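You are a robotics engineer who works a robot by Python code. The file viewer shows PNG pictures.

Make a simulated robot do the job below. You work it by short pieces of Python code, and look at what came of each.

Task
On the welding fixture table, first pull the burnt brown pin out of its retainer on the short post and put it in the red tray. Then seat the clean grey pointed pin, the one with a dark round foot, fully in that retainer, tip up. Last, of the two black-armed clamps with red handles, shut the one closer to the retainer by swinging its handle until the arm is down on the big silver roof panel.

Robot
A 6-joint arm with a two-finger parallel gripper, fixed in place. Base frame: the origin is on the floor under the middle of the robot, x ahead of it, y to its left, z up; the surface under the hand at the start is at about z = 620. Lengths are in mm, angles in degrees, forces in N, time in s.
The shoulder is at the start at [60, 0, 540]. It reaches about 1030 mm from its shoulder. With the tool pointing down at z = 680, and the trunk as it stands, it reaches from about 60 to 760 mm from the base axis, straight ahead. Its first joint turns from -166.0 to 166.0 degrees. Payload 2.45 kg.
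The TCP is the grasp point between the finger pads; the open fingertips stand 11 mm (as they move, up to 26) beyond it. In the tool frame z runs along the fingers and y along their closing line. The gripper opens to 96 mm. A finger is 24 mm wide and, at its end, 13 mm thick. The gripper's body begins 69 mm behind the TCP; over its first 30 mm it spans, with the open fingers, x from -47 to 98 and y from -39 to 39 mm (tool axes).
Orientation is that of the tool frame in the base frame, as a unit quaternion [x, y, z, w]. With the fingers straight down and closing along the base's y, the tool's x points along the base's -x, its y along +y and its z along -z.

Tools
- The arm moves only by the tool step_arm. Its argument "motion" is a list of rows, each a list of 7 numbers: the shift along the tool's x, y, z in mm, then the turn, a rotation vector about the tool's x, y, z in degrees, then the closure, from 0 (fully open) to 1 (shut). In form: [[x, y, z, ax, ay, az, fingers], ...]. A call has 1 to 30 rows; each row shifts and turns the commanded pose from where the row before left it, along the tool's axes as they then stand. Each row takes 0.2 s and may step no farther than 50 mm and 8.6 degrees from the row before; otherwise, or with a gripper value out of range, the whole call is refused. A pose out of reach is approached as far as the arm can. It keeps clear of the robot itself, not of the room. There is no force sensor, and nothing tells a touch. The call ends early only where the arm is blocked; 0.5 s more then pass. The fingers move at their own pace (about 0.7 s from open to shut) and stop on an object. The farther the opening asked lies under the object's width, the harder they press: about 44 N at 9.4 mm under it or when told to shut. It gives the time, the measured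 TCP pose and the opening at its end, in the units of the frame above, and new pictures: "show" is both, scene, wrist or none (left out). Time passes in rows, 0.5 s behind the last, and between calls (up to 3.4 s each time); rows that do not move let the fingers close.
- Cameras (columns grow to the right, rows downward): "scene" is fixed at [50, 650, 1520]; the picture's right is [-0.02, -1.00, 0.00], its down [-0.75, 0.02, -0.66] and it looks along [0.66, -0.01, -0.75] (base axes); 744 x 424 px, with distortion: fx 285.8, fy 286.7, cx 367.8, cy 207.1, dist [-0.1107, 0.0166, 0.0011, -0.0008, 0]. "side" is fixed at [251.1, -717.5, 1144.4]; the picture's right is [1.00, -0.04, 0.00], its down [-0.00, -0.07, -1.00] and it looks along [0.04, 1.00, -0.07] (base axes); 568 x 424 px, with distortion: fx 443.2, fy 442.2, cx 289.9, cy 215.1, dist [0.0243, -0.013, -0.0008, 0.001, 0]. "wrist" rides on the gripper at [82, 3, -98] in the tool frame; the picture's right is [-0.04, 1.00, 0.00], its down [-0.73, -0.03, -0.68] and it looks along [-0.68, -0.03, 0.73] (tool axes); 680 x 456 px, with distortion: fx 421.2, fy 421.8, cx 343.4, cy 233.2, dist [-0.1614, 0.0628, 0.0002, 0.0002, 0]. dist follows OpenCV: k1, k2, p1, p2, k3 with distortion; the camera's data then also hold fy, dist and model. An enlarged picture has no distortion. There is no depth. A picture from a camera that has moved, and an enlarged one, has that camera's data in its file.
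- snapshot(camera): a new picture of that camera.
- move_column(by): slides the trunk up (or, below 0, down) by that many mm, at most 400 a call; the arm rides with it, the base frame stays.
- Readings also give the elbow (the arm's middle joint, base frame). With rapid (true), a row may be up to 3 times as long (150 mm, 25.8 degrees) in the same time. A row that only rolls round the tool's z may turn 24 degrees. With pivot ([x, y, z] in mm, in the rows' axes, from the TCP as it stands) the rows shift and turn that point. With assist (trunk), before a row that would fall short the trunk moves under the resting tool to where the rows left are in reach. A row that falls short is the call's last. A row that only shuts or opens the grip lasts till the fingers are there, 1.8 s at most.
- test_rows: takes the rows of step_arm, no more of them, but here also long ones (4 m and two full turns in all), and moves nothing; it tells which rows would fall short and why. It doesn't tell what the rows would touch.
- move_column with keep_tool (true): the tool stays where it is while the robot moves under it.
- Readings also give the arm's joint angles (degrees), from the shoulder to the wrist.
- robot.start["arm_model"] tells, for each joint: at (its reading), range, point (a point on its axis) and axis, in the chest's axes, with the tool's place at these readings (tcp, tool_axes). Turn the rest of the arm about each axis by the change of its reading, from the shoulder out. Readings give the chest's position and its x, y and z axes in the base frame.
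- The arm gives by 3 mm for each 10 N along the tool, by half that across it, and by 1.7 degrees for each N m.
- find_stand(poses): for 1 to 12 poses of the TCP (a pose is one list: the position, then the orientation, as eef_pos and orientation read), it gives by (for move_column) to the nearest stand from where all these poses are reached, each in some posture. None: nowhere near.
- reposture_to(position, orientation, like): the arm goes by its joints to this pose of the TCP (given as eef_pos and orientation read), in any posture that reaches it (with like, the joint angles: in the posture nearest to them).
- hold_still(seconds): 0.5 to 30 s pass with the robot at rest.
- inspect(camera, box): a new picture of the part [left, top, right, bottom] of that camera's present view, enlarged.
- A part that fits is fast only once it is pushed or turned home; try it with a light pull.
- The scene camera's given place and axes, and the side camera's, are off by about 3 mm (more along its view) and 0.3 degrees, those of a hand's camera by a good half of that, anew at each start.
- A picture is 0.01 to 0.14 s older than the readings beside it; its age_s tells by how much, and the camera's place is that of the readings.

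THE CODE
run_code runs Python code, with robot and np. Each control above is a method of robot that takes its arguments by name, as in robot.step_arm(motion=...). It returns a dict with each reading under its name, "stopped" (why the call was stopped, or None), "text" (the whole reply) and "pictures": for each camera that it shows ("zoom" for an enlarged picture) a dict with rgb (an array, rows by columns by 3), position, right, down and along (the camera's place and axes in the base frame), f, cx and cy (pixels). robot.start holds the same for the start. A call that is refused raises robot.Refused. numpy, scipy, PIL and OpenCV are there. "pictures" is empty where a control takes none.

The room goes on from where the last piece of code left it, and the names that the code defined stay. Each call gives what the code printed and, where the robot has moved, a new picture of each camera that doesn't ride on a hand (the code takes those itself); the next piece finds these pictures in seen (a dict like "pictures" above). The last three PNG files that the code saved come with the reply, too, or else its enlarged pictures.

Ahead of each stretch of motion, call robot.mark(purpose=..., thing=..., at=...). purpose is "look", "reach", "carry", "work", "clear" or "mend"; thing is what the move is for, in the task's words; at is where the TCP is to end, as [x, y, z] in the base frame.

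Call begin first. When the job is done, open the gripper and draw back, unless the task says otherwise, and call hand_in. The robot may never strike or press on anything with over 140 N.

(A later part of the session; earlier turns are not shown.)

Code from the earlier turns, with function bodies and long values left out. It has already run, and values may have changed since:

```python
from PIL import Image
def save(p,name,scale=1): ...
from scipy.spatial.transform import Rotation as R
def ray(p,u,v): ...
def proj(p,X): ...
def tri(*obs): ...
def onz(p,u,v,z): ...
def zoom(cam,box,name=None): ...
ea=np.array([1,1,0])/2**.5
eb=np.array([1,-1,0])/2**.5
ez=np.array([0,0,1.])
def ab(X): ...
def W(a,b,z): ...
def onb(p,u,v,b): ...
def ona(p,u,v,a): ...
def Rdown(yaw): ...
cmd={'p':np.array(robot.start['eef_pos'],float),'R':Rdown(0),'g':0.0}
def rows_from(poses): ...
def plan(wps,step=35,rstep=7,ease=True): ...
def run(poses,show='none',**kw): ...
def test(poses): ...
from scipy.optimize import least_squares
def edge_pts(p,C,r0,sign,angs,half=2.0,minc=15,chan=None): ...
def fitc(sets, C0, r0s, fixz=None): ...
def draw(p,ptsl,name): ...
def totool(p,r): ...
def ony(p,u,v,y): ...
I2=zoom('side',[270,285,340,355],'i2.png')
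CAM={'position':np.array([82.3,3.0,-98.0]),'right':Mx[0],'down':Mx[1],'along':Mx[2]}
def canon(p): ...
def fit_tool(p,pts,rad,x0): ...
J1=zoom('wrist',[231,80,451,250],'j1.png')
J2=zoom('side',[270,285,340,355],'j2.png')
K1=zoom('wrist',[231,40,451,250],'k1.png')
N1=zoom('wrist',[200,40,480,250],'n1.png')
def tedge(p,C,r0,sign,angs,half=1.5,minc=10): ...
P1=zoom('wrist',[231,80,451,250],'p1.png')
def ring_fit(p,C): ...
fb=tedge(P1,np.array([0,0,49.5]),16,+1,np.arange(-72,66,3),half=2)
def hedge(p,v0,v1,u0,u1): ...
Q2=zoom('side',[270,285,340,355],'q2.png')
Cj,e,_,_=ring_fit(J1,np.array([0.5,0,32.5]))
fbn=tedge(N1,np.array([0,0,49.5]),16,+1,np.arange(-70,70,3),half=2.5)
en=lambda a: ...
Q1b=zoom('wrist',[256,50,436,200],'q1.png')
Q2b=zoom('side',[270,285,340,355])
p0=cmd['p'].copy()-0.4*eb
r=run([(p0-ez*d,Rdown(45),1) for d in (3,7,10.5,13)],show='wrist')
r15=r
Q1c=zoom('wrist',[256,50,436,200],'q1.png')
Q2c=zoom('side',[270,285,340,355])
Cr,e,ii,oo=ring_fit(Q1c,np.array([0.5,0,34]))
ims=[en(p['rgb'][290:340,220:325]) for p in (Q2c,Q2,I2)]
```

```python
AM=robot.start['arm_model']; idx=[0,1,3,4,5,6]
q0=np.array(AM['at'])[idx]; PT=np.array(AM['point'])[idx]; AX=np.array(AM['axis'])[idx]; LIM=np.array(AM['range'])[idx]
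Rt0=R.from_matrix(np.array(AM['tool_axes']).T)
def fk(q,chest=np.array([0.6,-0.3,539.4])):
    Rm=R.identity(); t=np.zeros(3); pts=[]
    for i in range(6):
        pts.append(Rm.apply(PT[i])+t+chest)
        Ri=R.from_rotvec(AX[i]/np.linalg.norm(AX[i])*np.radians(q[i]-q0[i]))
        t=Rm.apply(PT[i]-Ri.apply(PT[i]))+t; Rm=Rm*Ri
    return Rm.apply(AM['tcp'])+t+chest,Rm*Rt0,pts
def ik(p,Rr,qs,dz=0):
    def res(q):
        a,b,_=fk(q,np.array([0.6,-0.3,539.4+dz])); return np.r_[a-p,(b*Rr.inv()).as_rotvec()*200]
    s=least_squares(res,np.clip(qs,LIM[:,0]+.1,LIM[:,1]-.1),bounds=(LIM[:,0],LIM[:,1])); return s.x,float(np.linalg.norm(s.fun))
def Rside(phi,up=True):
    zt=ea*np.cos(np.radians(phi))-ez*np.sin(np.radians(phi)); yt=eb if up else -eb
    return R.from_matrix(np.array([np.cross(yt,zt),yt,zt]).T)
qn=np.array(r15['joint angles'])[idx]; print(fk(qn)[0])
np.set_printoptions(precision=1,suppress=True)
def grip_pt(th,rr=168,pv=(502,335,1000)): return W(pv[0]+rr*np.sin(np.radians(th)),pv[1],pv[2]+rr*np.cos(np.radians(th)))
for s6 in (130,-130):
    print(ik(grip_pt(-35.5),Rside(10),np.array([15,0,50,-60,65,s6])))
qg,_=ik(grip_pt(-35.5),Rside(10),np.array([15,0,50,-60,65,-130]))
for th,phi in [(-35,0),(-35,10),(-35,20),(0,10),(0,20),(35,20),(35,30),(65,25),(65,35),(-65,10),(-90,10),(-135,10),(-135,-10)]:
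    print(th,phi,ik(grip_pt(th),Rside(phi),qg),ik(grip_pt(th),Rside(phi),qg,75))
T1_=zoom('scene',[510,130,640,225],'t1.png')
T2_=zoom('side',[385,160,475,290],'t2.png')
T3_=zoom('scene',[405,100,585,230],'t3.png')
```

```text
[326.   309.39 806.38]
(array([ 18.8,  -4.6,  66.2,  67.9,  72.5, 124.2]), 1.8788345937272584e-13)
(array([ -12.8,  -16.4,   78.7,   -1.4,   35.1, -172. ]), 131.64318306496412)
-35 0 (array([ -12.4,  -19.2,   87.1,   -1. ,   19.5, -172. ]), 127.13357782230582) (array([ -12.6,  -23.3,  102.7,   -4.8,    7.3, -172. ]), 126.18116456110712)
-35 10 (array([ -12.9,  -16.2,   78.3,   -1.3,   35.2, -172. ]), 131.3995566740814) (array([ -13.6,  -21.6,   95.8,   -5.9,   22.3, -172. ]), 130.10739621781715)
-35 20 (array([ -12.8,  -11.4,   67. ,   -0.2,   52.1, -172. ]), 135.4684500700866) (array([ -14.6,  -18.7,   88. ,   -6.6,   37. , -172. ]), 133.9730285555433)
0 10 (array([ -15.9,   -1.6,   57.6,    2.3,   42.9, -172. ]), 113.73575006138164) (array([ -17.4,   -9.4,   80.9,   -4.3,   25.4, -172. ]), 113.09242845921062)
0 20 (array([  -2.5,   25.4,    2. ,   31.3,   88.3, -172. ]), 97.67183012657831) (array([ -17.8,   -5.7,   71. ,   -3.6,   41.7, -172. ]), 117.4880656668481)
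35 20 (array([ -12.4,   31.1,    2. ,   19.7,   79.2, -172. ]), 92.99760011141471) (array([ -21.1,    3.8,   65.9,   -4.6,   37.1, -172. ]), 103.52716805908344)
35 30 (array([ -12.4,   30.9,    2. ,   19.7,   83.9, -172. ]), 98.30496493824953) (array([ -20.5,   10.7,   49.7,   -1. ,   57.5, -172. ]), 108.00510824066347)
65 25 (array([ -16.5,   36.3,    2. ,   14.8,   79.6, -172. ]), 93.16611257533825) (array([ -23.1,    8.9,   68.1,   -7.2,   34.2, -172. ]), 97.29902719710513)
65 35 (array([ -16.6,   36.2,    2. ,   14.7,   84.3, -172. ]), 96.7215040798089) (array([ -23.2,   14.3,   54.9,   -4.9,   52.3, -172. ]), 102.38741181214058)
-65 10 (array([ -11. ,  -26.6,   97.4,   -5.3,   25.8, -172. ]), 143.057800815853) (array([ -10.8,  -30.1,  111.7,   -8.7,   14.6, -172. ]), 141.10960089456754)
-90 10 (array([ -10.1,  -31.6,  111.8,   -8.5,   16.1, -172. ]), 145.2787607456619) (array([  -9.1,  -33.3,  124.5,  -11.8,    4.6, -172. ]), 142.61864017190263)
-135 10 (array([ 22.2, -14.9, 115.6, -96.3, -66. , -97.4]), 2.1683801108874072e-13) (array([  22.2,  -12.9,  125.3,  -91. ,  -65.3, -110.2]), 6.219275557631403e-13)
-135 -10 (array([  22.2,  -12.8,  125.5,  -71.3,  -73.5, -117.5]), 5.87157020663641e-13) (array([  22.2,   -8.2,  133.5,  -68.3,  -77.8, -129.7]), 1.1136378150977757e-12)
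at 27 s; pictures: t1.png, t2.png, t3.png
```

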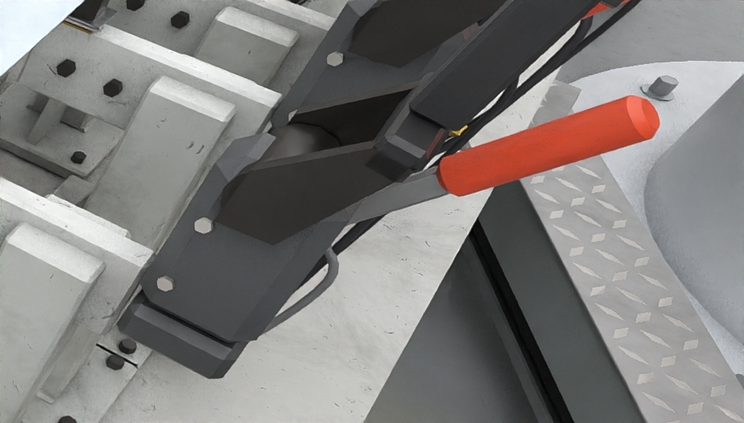

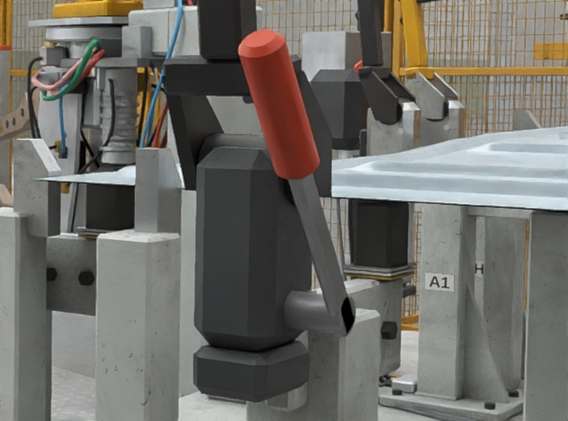

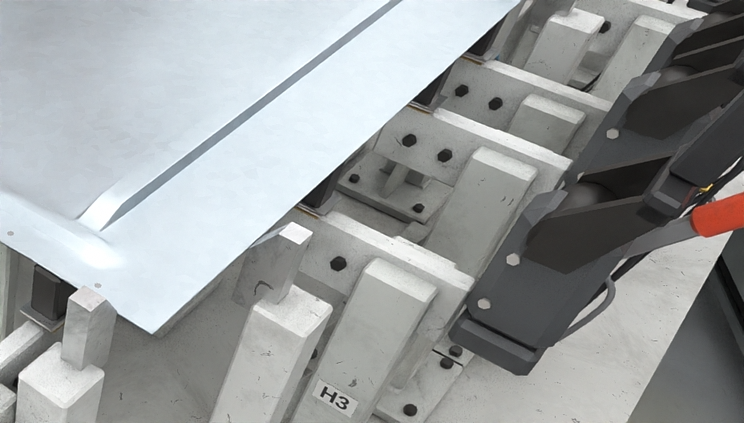

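```python
qg=np.array([18.8,-4.6,66.2,67.9,72.5,124.2])
for th,phi in [(-35,0),(-35,10),(-35,20),(0,10),(0,20),(35,20),(35,30),(65,25),(65,35),(-65,10),(-90,10),(-135,10),(-135,-10)]:
    a_,b_=ik(grip_pt(th),Rside(phi),qg),ik(grip_pt(th),Rside(phi),qg,75)
    print(th,phi,a_[0],round(a_[1]),b_[0],round(b_[1]))
X,e=tri((T3_,152,335),(T2_,37,179)); print('panel corner',ab(X),e)
print('edge',ab(onz(T3_,517,5,X[2])),ab(onz(T3_,300,203,X[2])))
print('pivot',ab(onb(T2_,348,315,340)),'grip base',ab(tri((T1_,450,175),(T2_,297,167))[0]),'tip',ab(tri((T1_,644,118),(T2_,261,41))[0]))
print('fork corners',ab(tri((T1_,272,243),(T2_,183,190))[0]),ab(tri((T1_,400,152),(T2_,166,66))[0]))
```

```text
-35 0 [ 19.1  -7.8  75.9  79.7  66.1 114.1] 0 [ 19.1 -11.9  91.6  85.1  64.6 101.3] 0
-35 10 [ 18.6  -4.4  65.9  67.7  72.4 124.4] 0 [ 18.6  -9.9  83.8  71.9  68.1 111.9] 0
-35 20 [ 17.1   0.5  53.5  57.2  81.1 133.7] 0 [ 17.1  -6.9  74.9  59.9  73.7 121.4] 0
0 10 [  5.4   7.3  46.4  56.1  66.2 137.2] 0 [  5.4  -0.7  69.7  63.   58.5 122.4] 0
0 20 [  4.3  20.1  17.9  45.8  83.8 152. ] 0 [  4.3   3.5  58.3  50.3  67.7 133.8] 0
35 20 [ -5.   28.5  11.5  38.1  77.2 155.1] 6 [ -5.   11.7  53.2  44.5  59.6 137.6] 0
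35 30 [ -6.3  27.9  11.5  33.2  81.3 156.6] 30 [ -6.3  19.5  35.   34.1  74.9 148.1] 0
65 25 [ -9.6  30.7  17.1  33.   74.7 153.6] 0 [ -9.6  16.   55.3  39.5  55.7 138.4] 0
65 35 [-10.8  32.8  11.5  27.7  81.4 156.9] 24 [-10.8  23.2  38.6  29.1  71.  148.4] 0
-65 10 [ 28.1 -12.2  84.5  75.   77.2 110.9] 0 [ 28.1 -15.4  98.9  77.7  74.6  99.6] 0
-90 10 [ 30.9 -15.8  98.7  78.   77.5  99.7] 0 [ 30.9 -17.2 111.   80.6  75.5  88.7] 0
-135 10 [ 22.3 -14.9 115.6  83.7  66.   82.6] 0 [ 22.3 -12.9 125.3  89.   65.3  69.8] 0
-135 -10 [ 22.3 -12.8 125.5 108.7  73.5  62.5] 0 [ 22.3  -8.2 133.6 111.7  77.8  50.3] 0
panel corner [ 688.1  -18.  1053.7] [4.4, 4.4]
edge [ 681.9  664.9 1053.7] [ 682.7  188.2 1053.7]
pivot [ 495.6  340.  1003.6] grip base [ 436.7  332.3 1092.3] tip [ 386.7  333.1 1160.6]
fork corners [ 490.5  232.1 1071.1] [ 468.   231.7 1149.9]
at 27 s; pictures: none, as the robot has not moved
```

```python
np.set_printoptions(precision=2,suppress=True)
p0=cmd['p'].copy()
robot.mark(purpose='clear',thing='clean grey pointed pin',at=[325.3,310.2,877])
r=run([(p0+ez*4.5,Rdown(45),1),(p0+ez*8.5,Rdown(45),1),(p0+ez*8.5,Rdown(45),0.55)])
r=robot.move_column(by=70); print(r['text']); r16=r
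cmd['p']=cmd['p']+ez*70
U1=zoom('wrist',[256,20,436,200],'u1.png')
U2=zoom('side',[270,285,340,355],'u2.png')
U3=zoom('scene',[455,275,545,350],'u3.png')
```

```text
t 28.2 pos [325.0, 310.2, 808.1] err [-0.31  0.    1.9 ] rot err [-0.06 -0.15  0.03] w 42.6 stopped None J [-49.5, -1.6, 0.0, 86.8, -0.1, 94.8, 4.5]
time: 29.6
eef_pos: [323.4, 310.0, 877.0]
orientation: [-0.384, 0.923, -0.001, 0.001]
gripper_width: 42.6
joint angles: [-49.6, -1.6, 0.0, 86.8, -0.1, 94.7, 4.5]
elbow: [77.2, 19.9, 1029.6]
trunk travel left (down, up): [-145.0, 5.0]
chest position: [0.1, 0.2, 609.5]
chest axes: [[1.0, 0.0, 0.0], [0.0, 1.0, -0.0002], [0.0, 0.0002, 1.0]]
at 30 s; pictures: scene, side, u1.png, u2.png, u3.png
```

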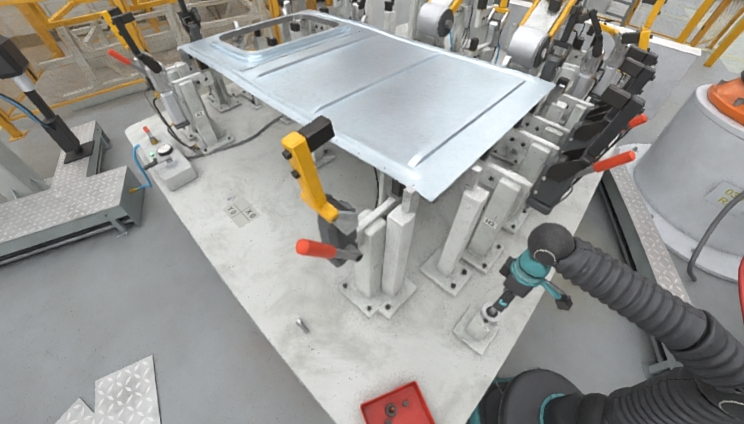

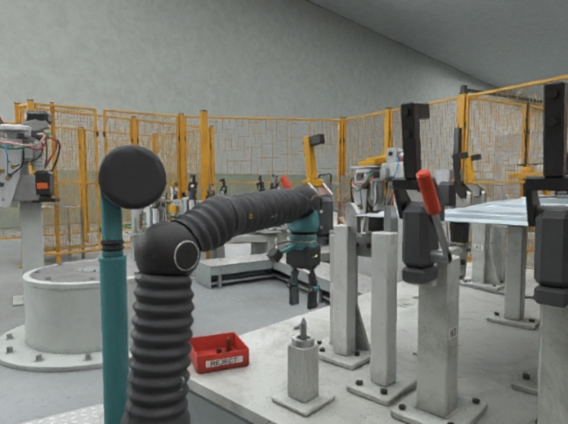

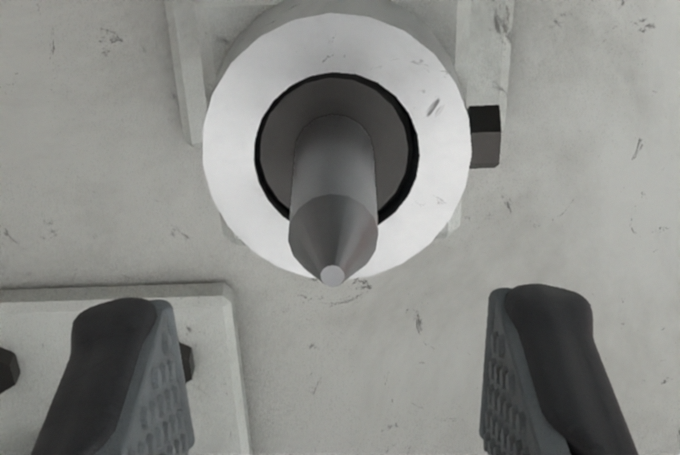

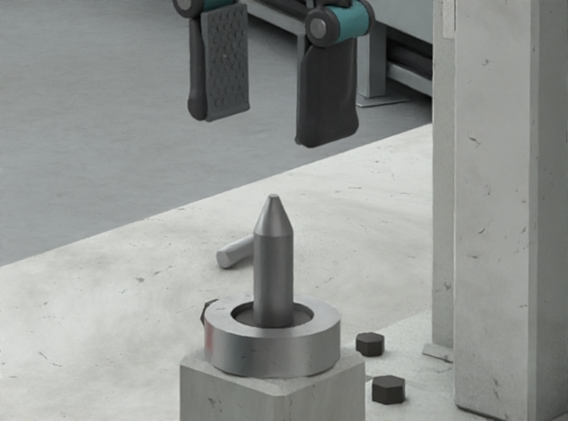

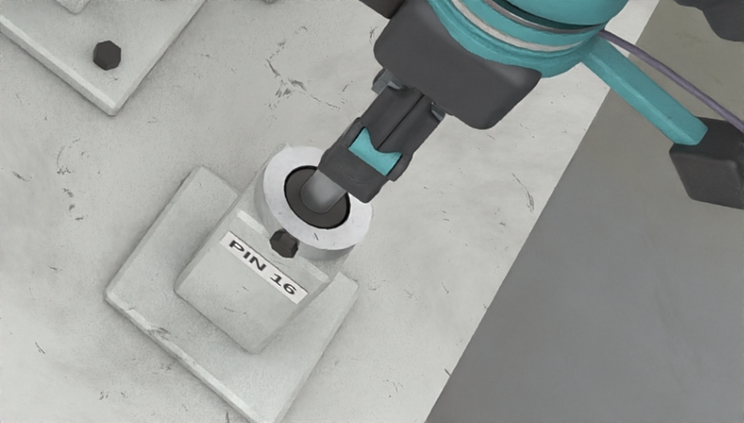

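```python
np.set_printoptions(precision=0,suppress=True)
CH=np.array([0.6,-0.3,609.4])
qa,_=ik(cmd['p'],cmd['R'],np.array(r16['joint angles'])[idx],70)
Rg=Rside(12)
Pg=W(400,334,1139)
Ppre=Pg-Rg.apply([0,0,75])
qb,e=ik(Ppre,Rg,qg,70); print(qa,qb,e)
def jpath(qa,qb,g0,g1):
    ss=np.linspace(0,1,301); PP=[fk(qa+(qb-qa)*s,CH) for s in ss]
    d=[max(np.linalg.norm(PP[i+1][0]-PP[i][0])/42,np.degrees((PP[i][1].inv()*PP[i+1][1]).magnitude())/8.2) for i in range(300)]
    cum=np.r_[0,np.cumsum(d)]; n=int(np.ceil(cum[-1]+1)); wg=np.ones(n); wg[0]=wg[-1]=.5
    t=np.interp(np.cumsum(wg)/wg.sum()*cum[-1],cum,ss)
    return [(*fk(qa+(qb-qa)*s,CH)[:2],g0+(g1-g0)*s) for s in t],t
pl,t=jpath(qa,qb,0.55,0.45); pl[-1]=(Ppre,Rg,0.45)
for (p,Rr,g),s in zip(pl,t):
    print(ab(p+Rr.apply([0,0,26])),'cam',ab(p+Rr.apply([95,0,-98])),'wrist',ab(p+Rr.apply([0,0,-222])))
print(len(pl)); test(pl)
```

```text
[-50.  -2.  87.   0.  95.   5.] [ 32. -12.  81.  74.  82. 114.] 3.391691182989109e-13
[450.  16. 853.] cam [355.  13. 976.] wrist [ 448.   22. 1100.]
[452.  26. 858.] cam [355.  18. 980.] wrist [ 445.   45. 1105.]
[454.  37. 864.] cam [357.  23. 985.] wrist [ 440.   68. 1109.]
[456.  48. 871.] cam [360.  28. 992.] wrist [ 434.   90. 1114.]
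[458.  60. 878.] cam [363.  34. 999.] wrist [ 427.  112. 1118.]
[460.  71. 886.] cam [ 367.   41. 1008.] wrist [ 418.  133. 1123.]
[461.  84. 895.] cam [ 371.   49. 1018.] wrist [ 408.  154. 1127.]
[462.  96. 905.] cam [ 375.   58. 1029.] wrist [ 397.  173. 1132.]
[463. 110. 915.] cam [ 379.   69. 1041.] wrist [ 385.  192. 1136.]
[463. 123. 927.] cam [ 382.   81. 1053.] wrist [ 372.  210. 1141.]
[462. 138. 939.] cam [ 385.   95. 1067.] wrist [ 357.  227. 1145.]
[461. 153. 951.] cam [ 386.  110. 1082.] wrist [ 342.  243. 1149.]
[458. 168. 965.] cam [ 386.  126. 1097.] wrist [ 326.  258. 1154.]
[455. 184. 979.] cam [ 385.  144. 1113.] wrist [ 308.  272. 1158.]
[451. 200. 994.] cam [ 382.  163. 1129.] wrist [ 290.  285. 1163.]
[ 445.  216. 1010.] cam [ 377.  183. 1146.] wrist [ 271.  296. 1167.]
[ 438.  233. 1026.] cam [ 369.  204. 1163.] wrist [ 251.  306. 1171.]
[ 429.  249. 1043.] cam [ 358.  225. 1180.] wrist [ 231.  315. 1176.]
[ 419.  266. 1061.] cam [ 345.  246. 1197.] wrist [ 209.  322. 1180.]
[ 408.  282. 1079.] cam [ 329.  268. 1214.] wrist [ 188.  328. 1185.]
[ 394.  298. 1098.] cam [ 310.  288. 1230.] wrist [ 166.  332. 1189.]
[ 379.  313. 1118.] cam [ 288.  308. 1246.] wrist [ 143.  334. 1194.]
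[ 361.  327. 1139.] cam [ 264.  326. 1261.] wrist [ 121.  334. 1198.]
[ 352.  334. 1149.] cam [ 251.  334. 1268.] wrist [ 109.  334. 1201.]
24
every row is in reach
at 30 s; pictures: scene, side
```

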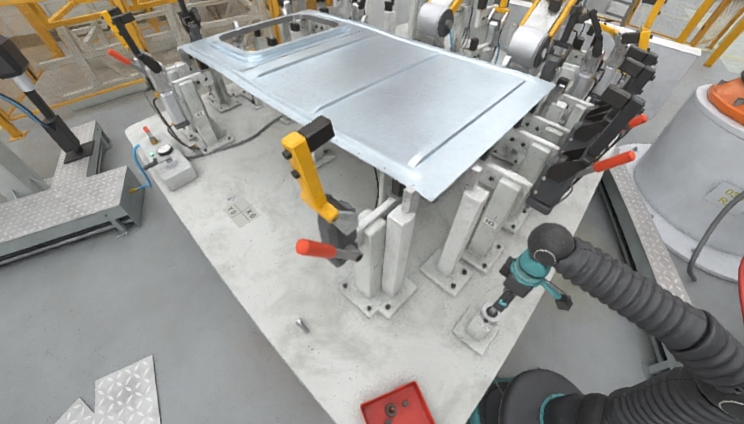

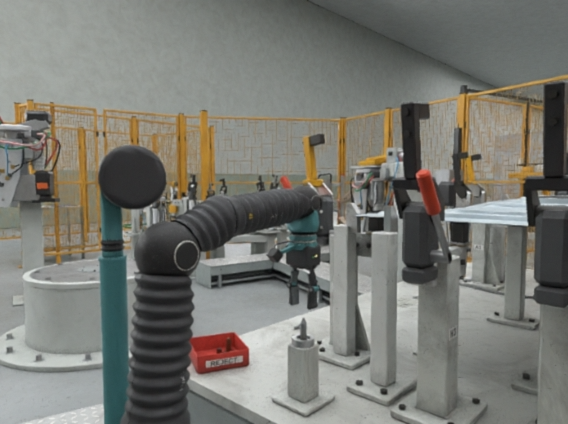

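```python
pl2=[(p-ea*72*np.sin(np.pi*s**1.25),Rr,g) for (p,Rr,g),s in zip(pl,t)]
pl2[-1]=(Ppre,Rg,0.45)
print([tuple(ab(p+Rr.apply([0,0,26])).round().astype(int).tolist()) for p,Rr,g in pl2])
tt=test(pl2)
np.set_printoptions(precision=1,suppress=True)
if 'every row is in reach' in tt['text']:
    robot.mark(purpose='reach',thing='red handle of the black-armed clamp closer to the retainer',at=[float(x) for x in Ppre])
    r=run(pl2,show='wrist'); r17=r; print(r['text'])
    V17=r['pictures']['wrist']; save(V17,'v17.png',1.5)
    X1=zoom('scene',[520,80,680,220],'x1.png')
    X2=zoom('side',[340,90,490,290],'x2.png')
```

```text
[(449, 16, 853), (446, 26, 858), (442, 37, 864), (437, 48, 871), (432, 60, 878), (427, 71, 886), (421, 84, 895), (415, 96, 905), (410, 110, 915), (404, 123, 927), (398, 138, 939), (393, 153, 951), (388, 168, 965), (383, 184, 979), (379, 200, 994), (375, 216, 1010), (372, 233, 1026), (369, 249, 1043), (366, 266, 1061), (363, 282, 1079), (361, 298, 1098), (358, 313, 1118), (354, 327, 1139), (352, 334, 1149)]
every row is in reach
t 34.8 pos [467.8, -5.6, 1154.8] err [ 0.7 -0.4  0.2] rot err [ 0.2  0.  -0.1] w 53.0 stopped None J [32.0, -11.6, 0.0, 80.4, 74.1, 82.3, 113.8]
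time: 34.8
eef_pos: [467.8, -5.6, 1154.8]
orientation: [0.718, 0.296, 0.582, -0.242]
gripper_width: 53.0
joint angles: [32.0, -11.6, 0.0, 80.4, 74.1, 82.3, 113.8]
elbow: [23.4, 22.8, 1025.6]
joints allow a turn about the tool's z of: [50.0, -280.0]
trunk travel left (down, up): [-145.0, 5.0]
chest position: [0.1, 0.2, 609.5]
chest axes: [[1.0, 0.0, 0.0], [0.0, 1.0, -0.0001], [0.0, 0.0001, 1.0]]
at 35 s; pictures: scene, side, v17.png, x1.png, x2.png
```

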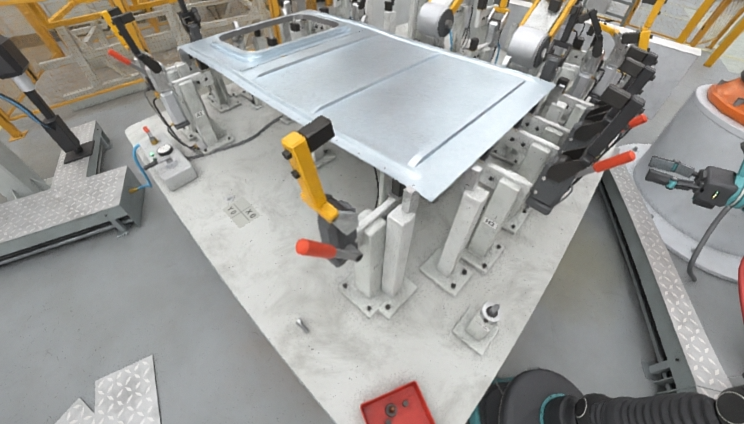

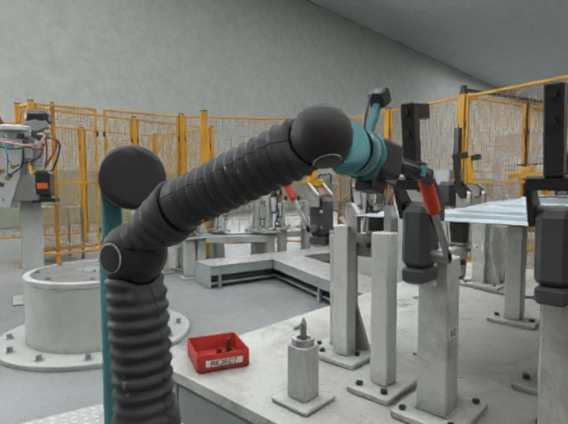

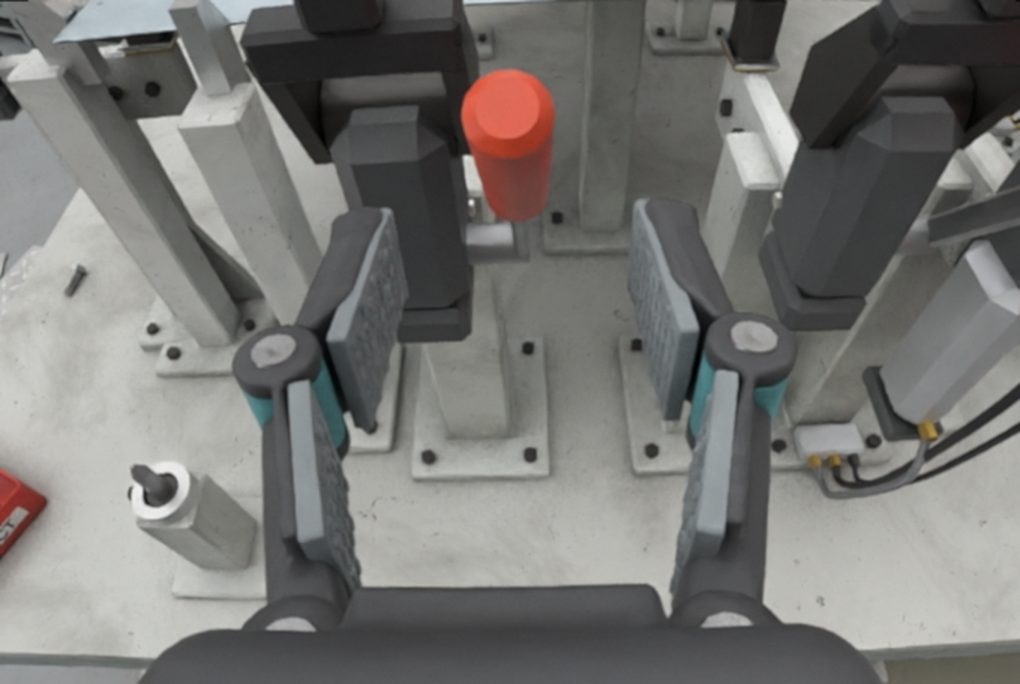

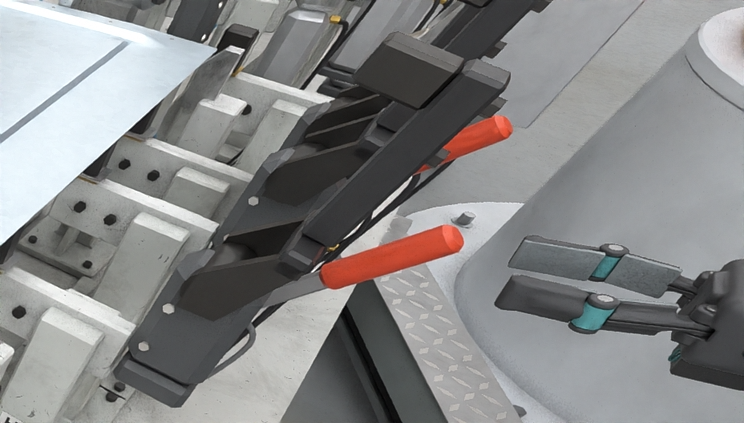

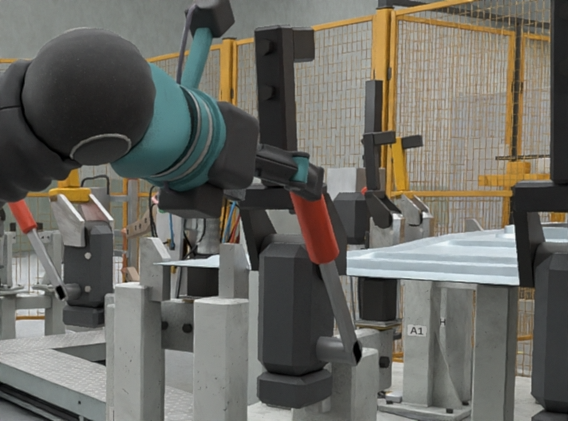

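```python
def world(p,pos,Rr):
    q=dict(p); q['position']=pos+Rr.apply(CAM['position'])
    for k in('right','down','along'): q[k]=Rr.apply(CAM[k])
    return q
Y1=zoom('wrist',[150,0,410,200],'y1.png')
Rm=R.from_quat(r17['orientation']); Pm=(np.array(r17['eef_pos'])+cmd['p'])/2
Vw=world(V17,Pm,Rm); Yw=world(Y1,Pm,Rm)
for o in ((T1_,644,118),(T2_,261,41)):
    X,e=tri((Vw,508/1.5,107/1.5),o); print('tip',ab(X),e)
X,e=tri((Vw,524/1.5,243/1.5),(T2_,348,315)); print('pivot',ab(X),e)
print('fork crossbar corners',ab(onz(Vw,243/1.5,42/1.5,1150)),ab(onz(Vw,460/1.5,25/1.5,1150)))
print('handle width at tip', np.linalg.norm(onz(Vw,463/1.5,113/1.5,1156)-onz(Vw,554/1.5,113/1.5,1156)))
```

```text
tip [ 387.8  332.3 1160.7] [3.0, 3.0]
tip [ 389.   333.5 1163.1] [0.0, 0.0]
pivot [ 502.3  335.8 1001.8] [1.4, 1.4]
fork crossbar corners [ 462.   237.6 1150. ] [ 461.6  316.3 1150. ]
handle width at tip 24.81602919152896
at 35 s; pictures: y1.png
```

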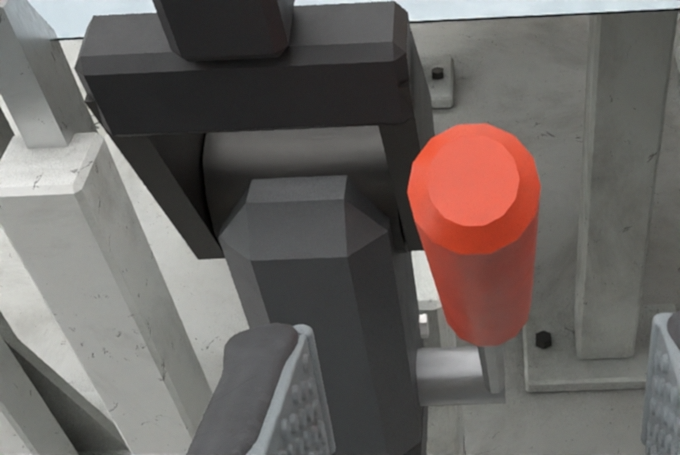

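```python
PV=(501,333.5,1002); RG=172
def hpose(th,phi,back=3,rr=RG):
    Rr=Rside(phi); return grip_pt(th,rr,PV)-Rr.apply([0,0,back]),Rr
Pg,Rg=hpose(-35.2,12)
p0=cmd['p'].copy()
robot.mark(purpose='reach',thing='red handle of the black-armed clamp closer to the retainer',at=[float(x) for x in Pg])
pl=[(p0+(Pg-p0)*s,Rg,g) for s,g in [(.15,.46),(.45,.5),(.75,.53),(.93,.57),(1,.62),(1,1.0)]]
r=run(pl,show='wrist'); r18=r
V18=r['pictures']['wrist']; save(V18,'v18.png',1.5)
X1=zoom('scene',[520,80,680,220],'x1.png')
X2=zoom('side',[340,90,490,290],'x2.png')
```

```text
t 36.9 pos [517.9, 47.1, 1145.4] err [0.  0.8 2.2] rot err [0.1 0.2 0.1] w 24.8 stopped None J [19.3, -9.1, 0.0, 79.8, 69.1, 70.7, 115.9]
at 37 s; pictures: scene, side, v18.png, x1.png, x2.png
```

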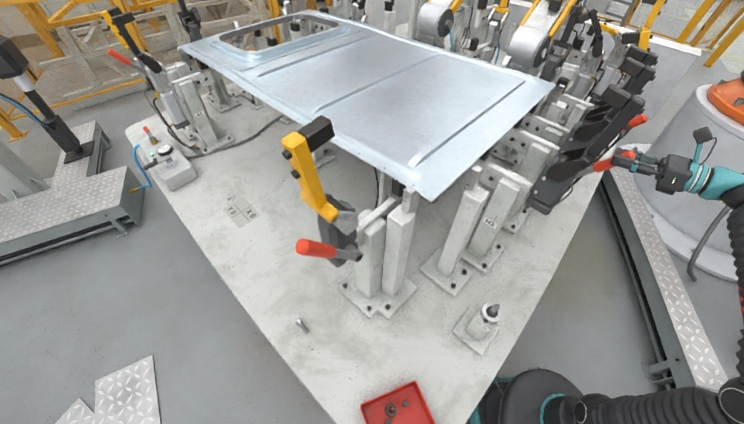

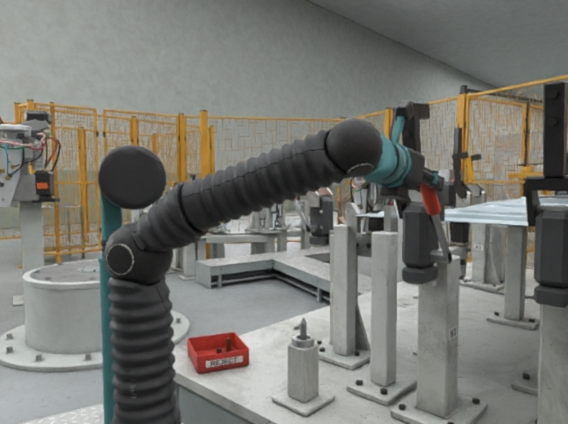

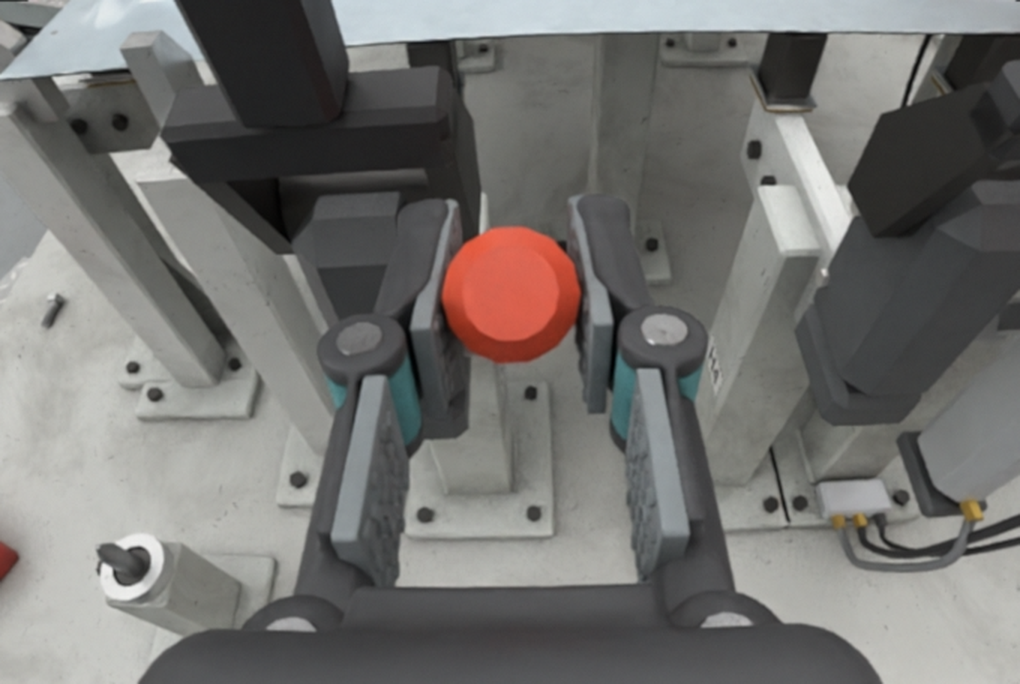

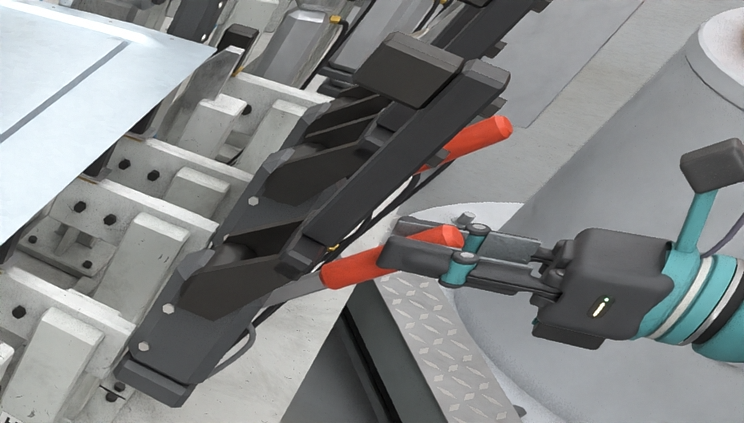

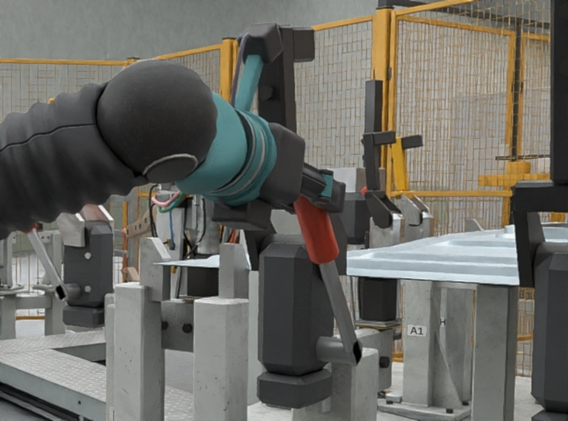

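```python
pl=[(*hpose(-35.2-d,12-d),1.0) for d in (0.9,1.8)]
robot.mark(purpose='work',thing='red handle of the black-armed clamp closer to the retainer',at=[float(x) for x in pl[-1][0]])
r=run(pl,show='wrist'); r19=r
V19=r['pictures']['wrist']; save(V19,'v18.png',1.5)
X1b=zoom('scene',[520,80,680,220],'x1.png')
d=np.abs(X1b['rgb'].astype(int)-X1['rgb']).clip(0,85)*3
Image.fromarray(d.astype(np.uint8)).save('d.png')
```

```text
t 37.7 pos [515.3, 44.4, 1142.9] err [0.5 1.2 3. ] rot err [ 0.2 -0.2  0.2] w 24.8 stopped None J [20.1, -10.0, 0.0, 82.4, 72.2, 69.9, 113.0]
at 38 s; pictures: scene, side, v18.png, x1.png, d.png
```

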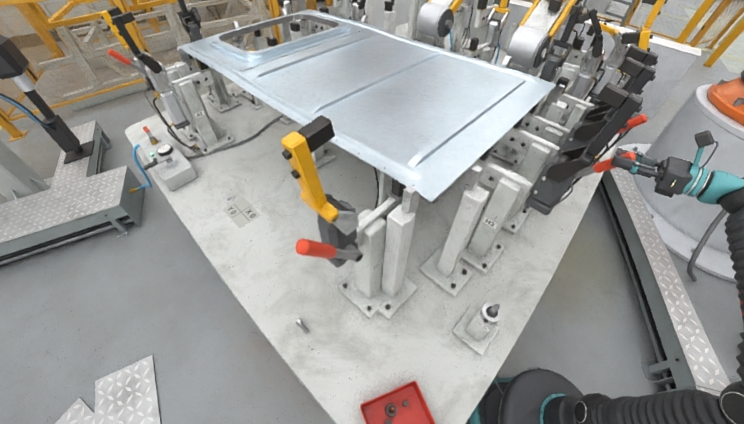

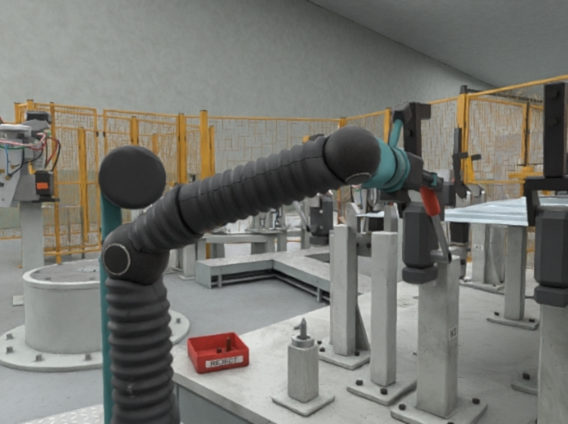

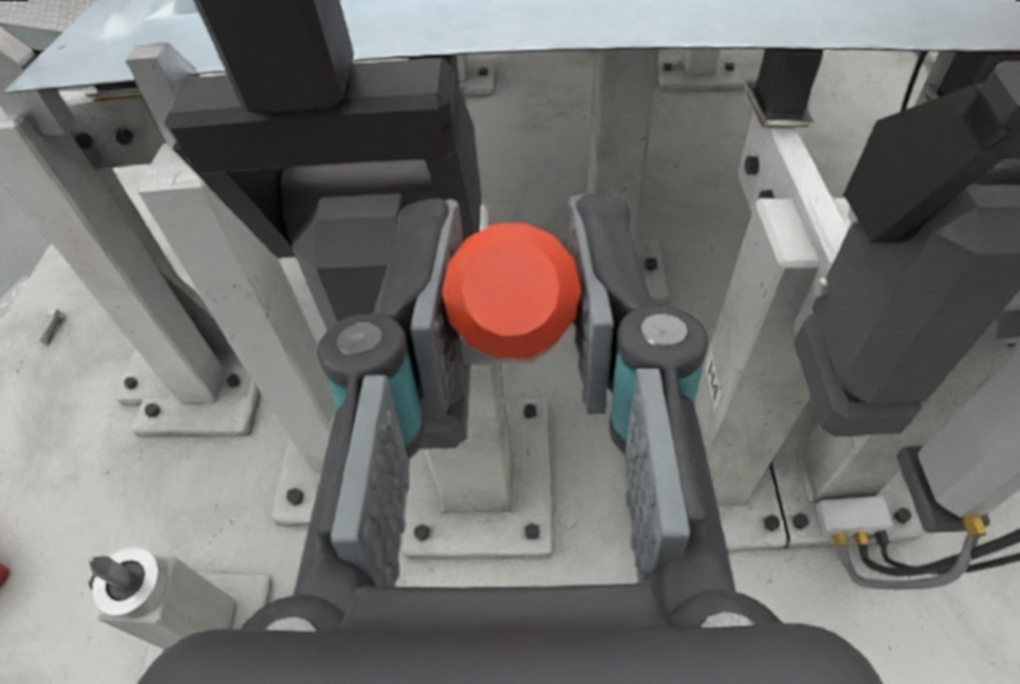

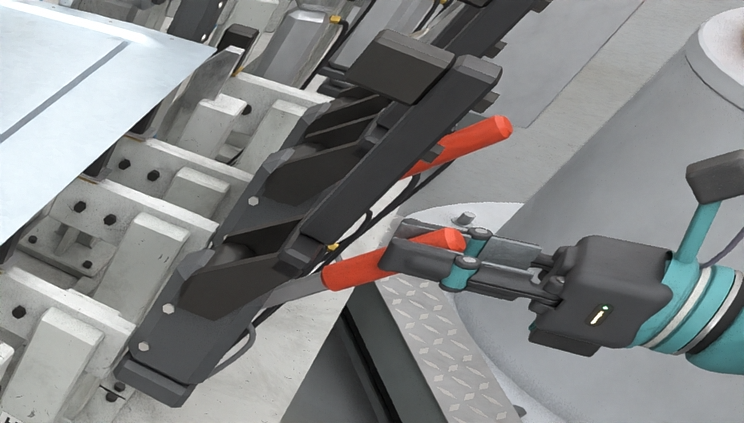

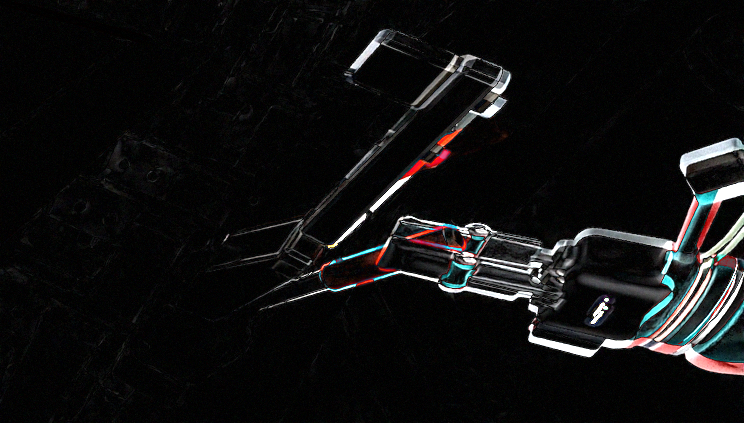

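```python
qs=np.array(r19['joint angles'])[idx]
def phi_of(th): return 10.2+(th+37)*0.52
for th in (-50,-65,-80,-95,-110,-125,-135,-150):
    p,Rr=hpose(th,phi_of(th)); qs,e=ik(p,Rr,qs,70); print(th,round(phi_of(th)),qs,round(e),'wrist',ab(p+Rr.apply([0,0,-222])))
ths=[-39,-43,-48,-53,-58,-63,-68,-73,-77,-80]
pl=[(*hpose(th,phi_of(th)),1.0) for th in ths]
tt=test(pl)
if 'every row is in reach' in tt['text']:
    robot.mark(purpose='work',thing='red handle of the black-armed clamp closer to the retainer',at=[float(x) for x in pl[-1][0]])
    r=run(pl,show='wrist'); r20=r
    V20=r['pictures']['wrist']; save(V20,'v18.png',1.5)
    X1c=zoom('scene',[480,80,680,250],'x1.png')
    X2c=zoom('side',[340,110,510,310],'x2.png')
```

```text
-50 3 [ 25.6 -14.3  94.7  83.1  71.5 101.3] 0 wrist [ 144.6  333.5 1126.1]
-65 -4 [ 29.9 -17.  107.2  94.6  74.9  88.6] 0 wrist [ 120.8  333.5 1057.6]
-80 -12 [ 31.5 -17.4 118.4 104.7  79.4  76.2] 0 wrist [111.7 333.5 984.5]
-95 -20 [ 30.3 -15.1 127.8 114.1  85.   63.6] 0 wrist [118.2 333.5 910.2]
-110 -28 [ 26.3  -9.7 134.8 123.   92.   50.9] 0 wrist [140.3 333.5 838.4]
-125 -36 [ 20.1  -1.5 138.6 131.3 101.1  39. ] 0 wrist [177.1 333.5 772.5]
-135 -41 [ 15.1   5.  138.9 136.4 107.8  32.4] 0 wrist [209.  333.5 733.5]
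-150 -49 [  7.6  13.6 136.5 143.8 115.   26.2] 7 wrist [266.1 333.5 684.4]
every row is in reach
t 40.1 pos [467.3, -4.5, 1034.0] err [-0.9 -1.1  2.8] rot err [ 0.2 -0.4  0.2] w 24.8 stopped None J [31.7, -17.2, 0.0, 118.1, 105.1, 79.8, 76.1]
at 40 s; pictures: scene, side, v18.png, x1.png, x2.png
```

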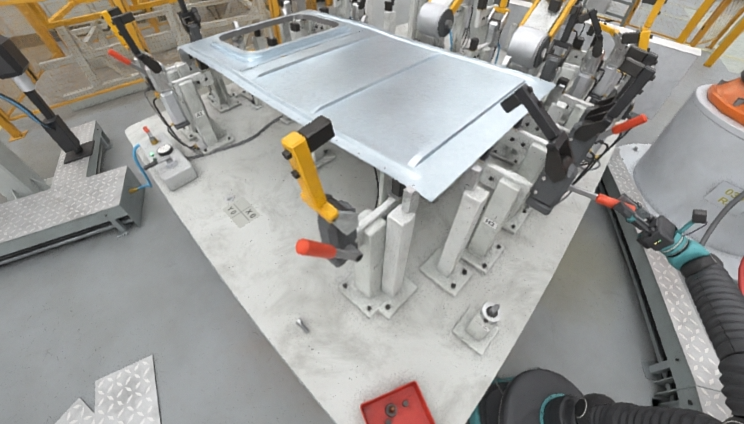

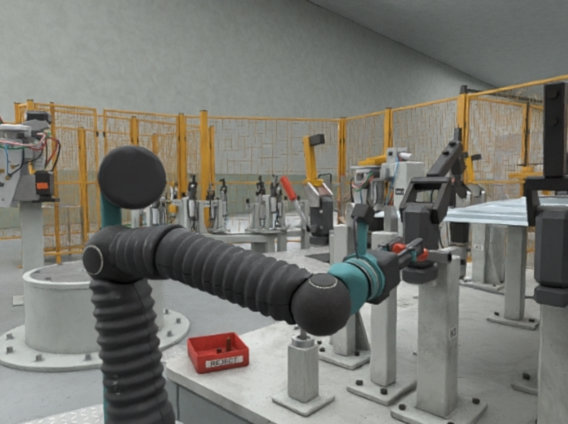

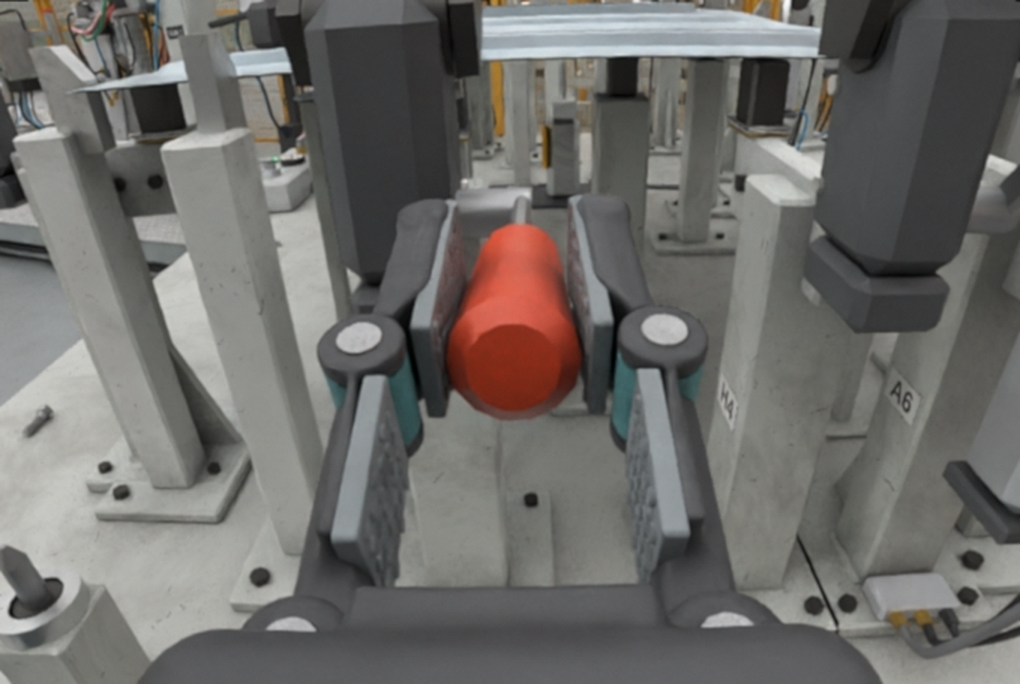

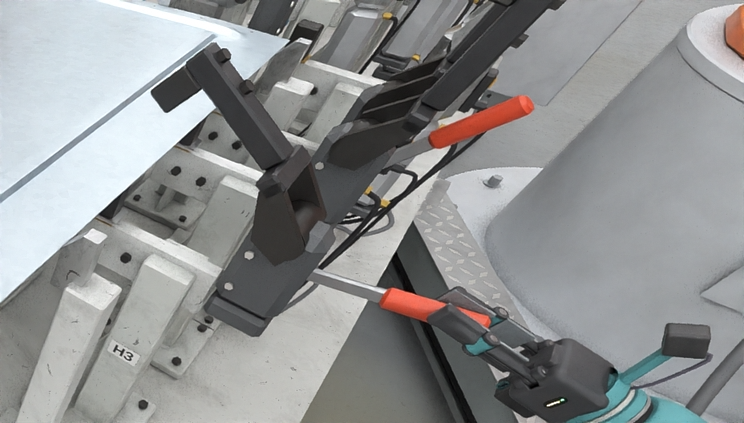

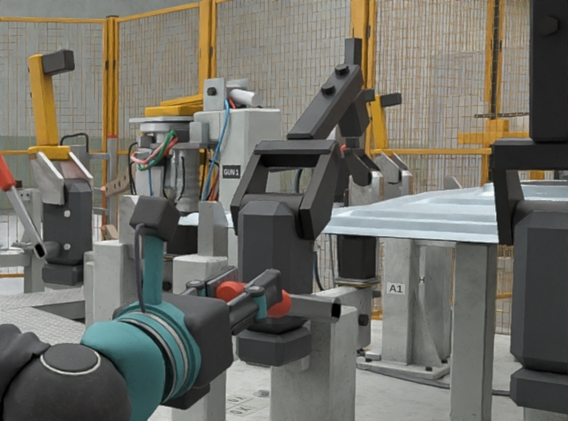

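```python
def armang(p,uv0,uv1,b=262):
    A,B=ab(onb(p,*uv0,b)),ab(onb(p,*uv1,b)); return A,B,np.degrees(np.arctan2(B[2]-A[2],B[0]-A[0]))
print('start',armang(X1,(302,226),(463,68)))
print('now',armang(X1c,(264,172),(186,66)))
print('handle now',armang(X1c,(314,277),(384,296),333))
Z1=zoom('scene',[490,75,600,190],'z1.png')
Z2_=zoom('wrist',[260,110,430,300],'z2.png')
```

```text
start (array([ 478.4,  262. , 1160.8]), array([ 459.6,  262. , 1296. ]), np.float64(97.91472189132753))
now (array([ 558.1,  262. , 1138.9]), array([ 675.4,  262. , 1214.3]), np.float64(32.7535876172174))
handle now (array([ 456.9,  333. , 1000.8]), array([ 390.1,  333. , 1016.4]), np.float64(166.83833467998642))
at 40 s; pictures: z1.png, z2.png
```

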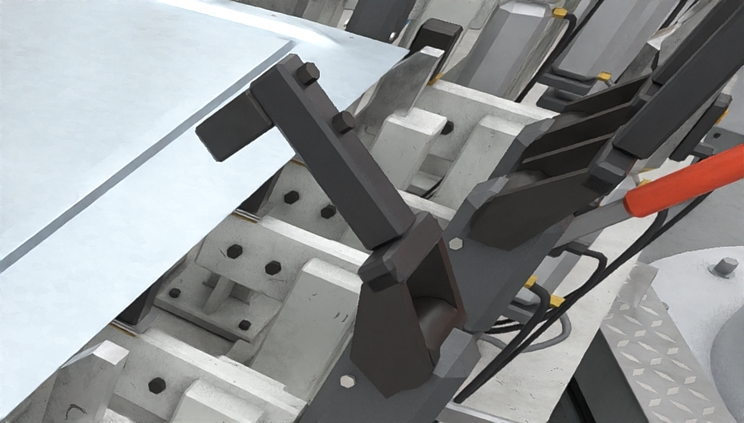

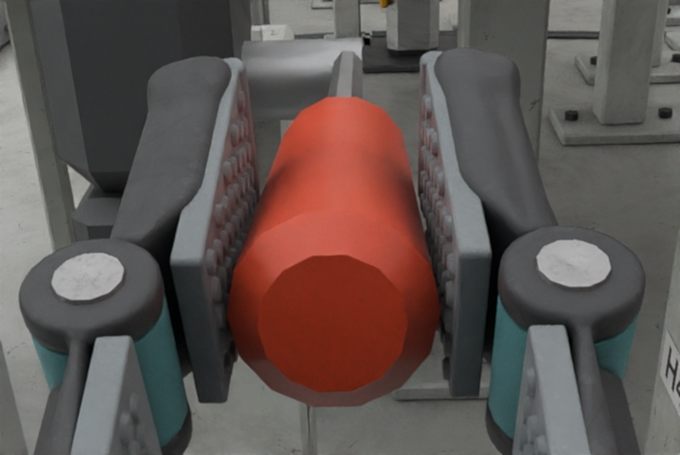

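```python
def phi2(th): return phi_of(-80)+(th+80)*0.45
ths=[-83,-88,-93,-97,-100]
pl=[(*hpose(th,phi2(th)),1.0) for th in ths]
robot.mark(purpose='work',thing='red handle of the black-armed clamp closer to the retainer',at=[float(x) for x in pl[-1][0]])
r=run(pl,show='wrist'); r21=r
X1d=zoom('scene',[480,80,680,250],'x1.png')
Z1=zoom('scene',[470,85,580,200],'z1.png')
Z2_=zoom('wrist',[260,110,430,300],'z2.png')
```

```text
t 41.5 pos [465.0, -4.6, 974.7] err [-3.3 -1.3  3.7] rot err [ 0.  -0.5  0.1] w 24.8 stopped None J [29.9, -14.0, 0.0, 129.6, 115.7, 86.7, 60.5]
at 42 s; pictures: scene, side, x1.png, z1.png, z2.png
```

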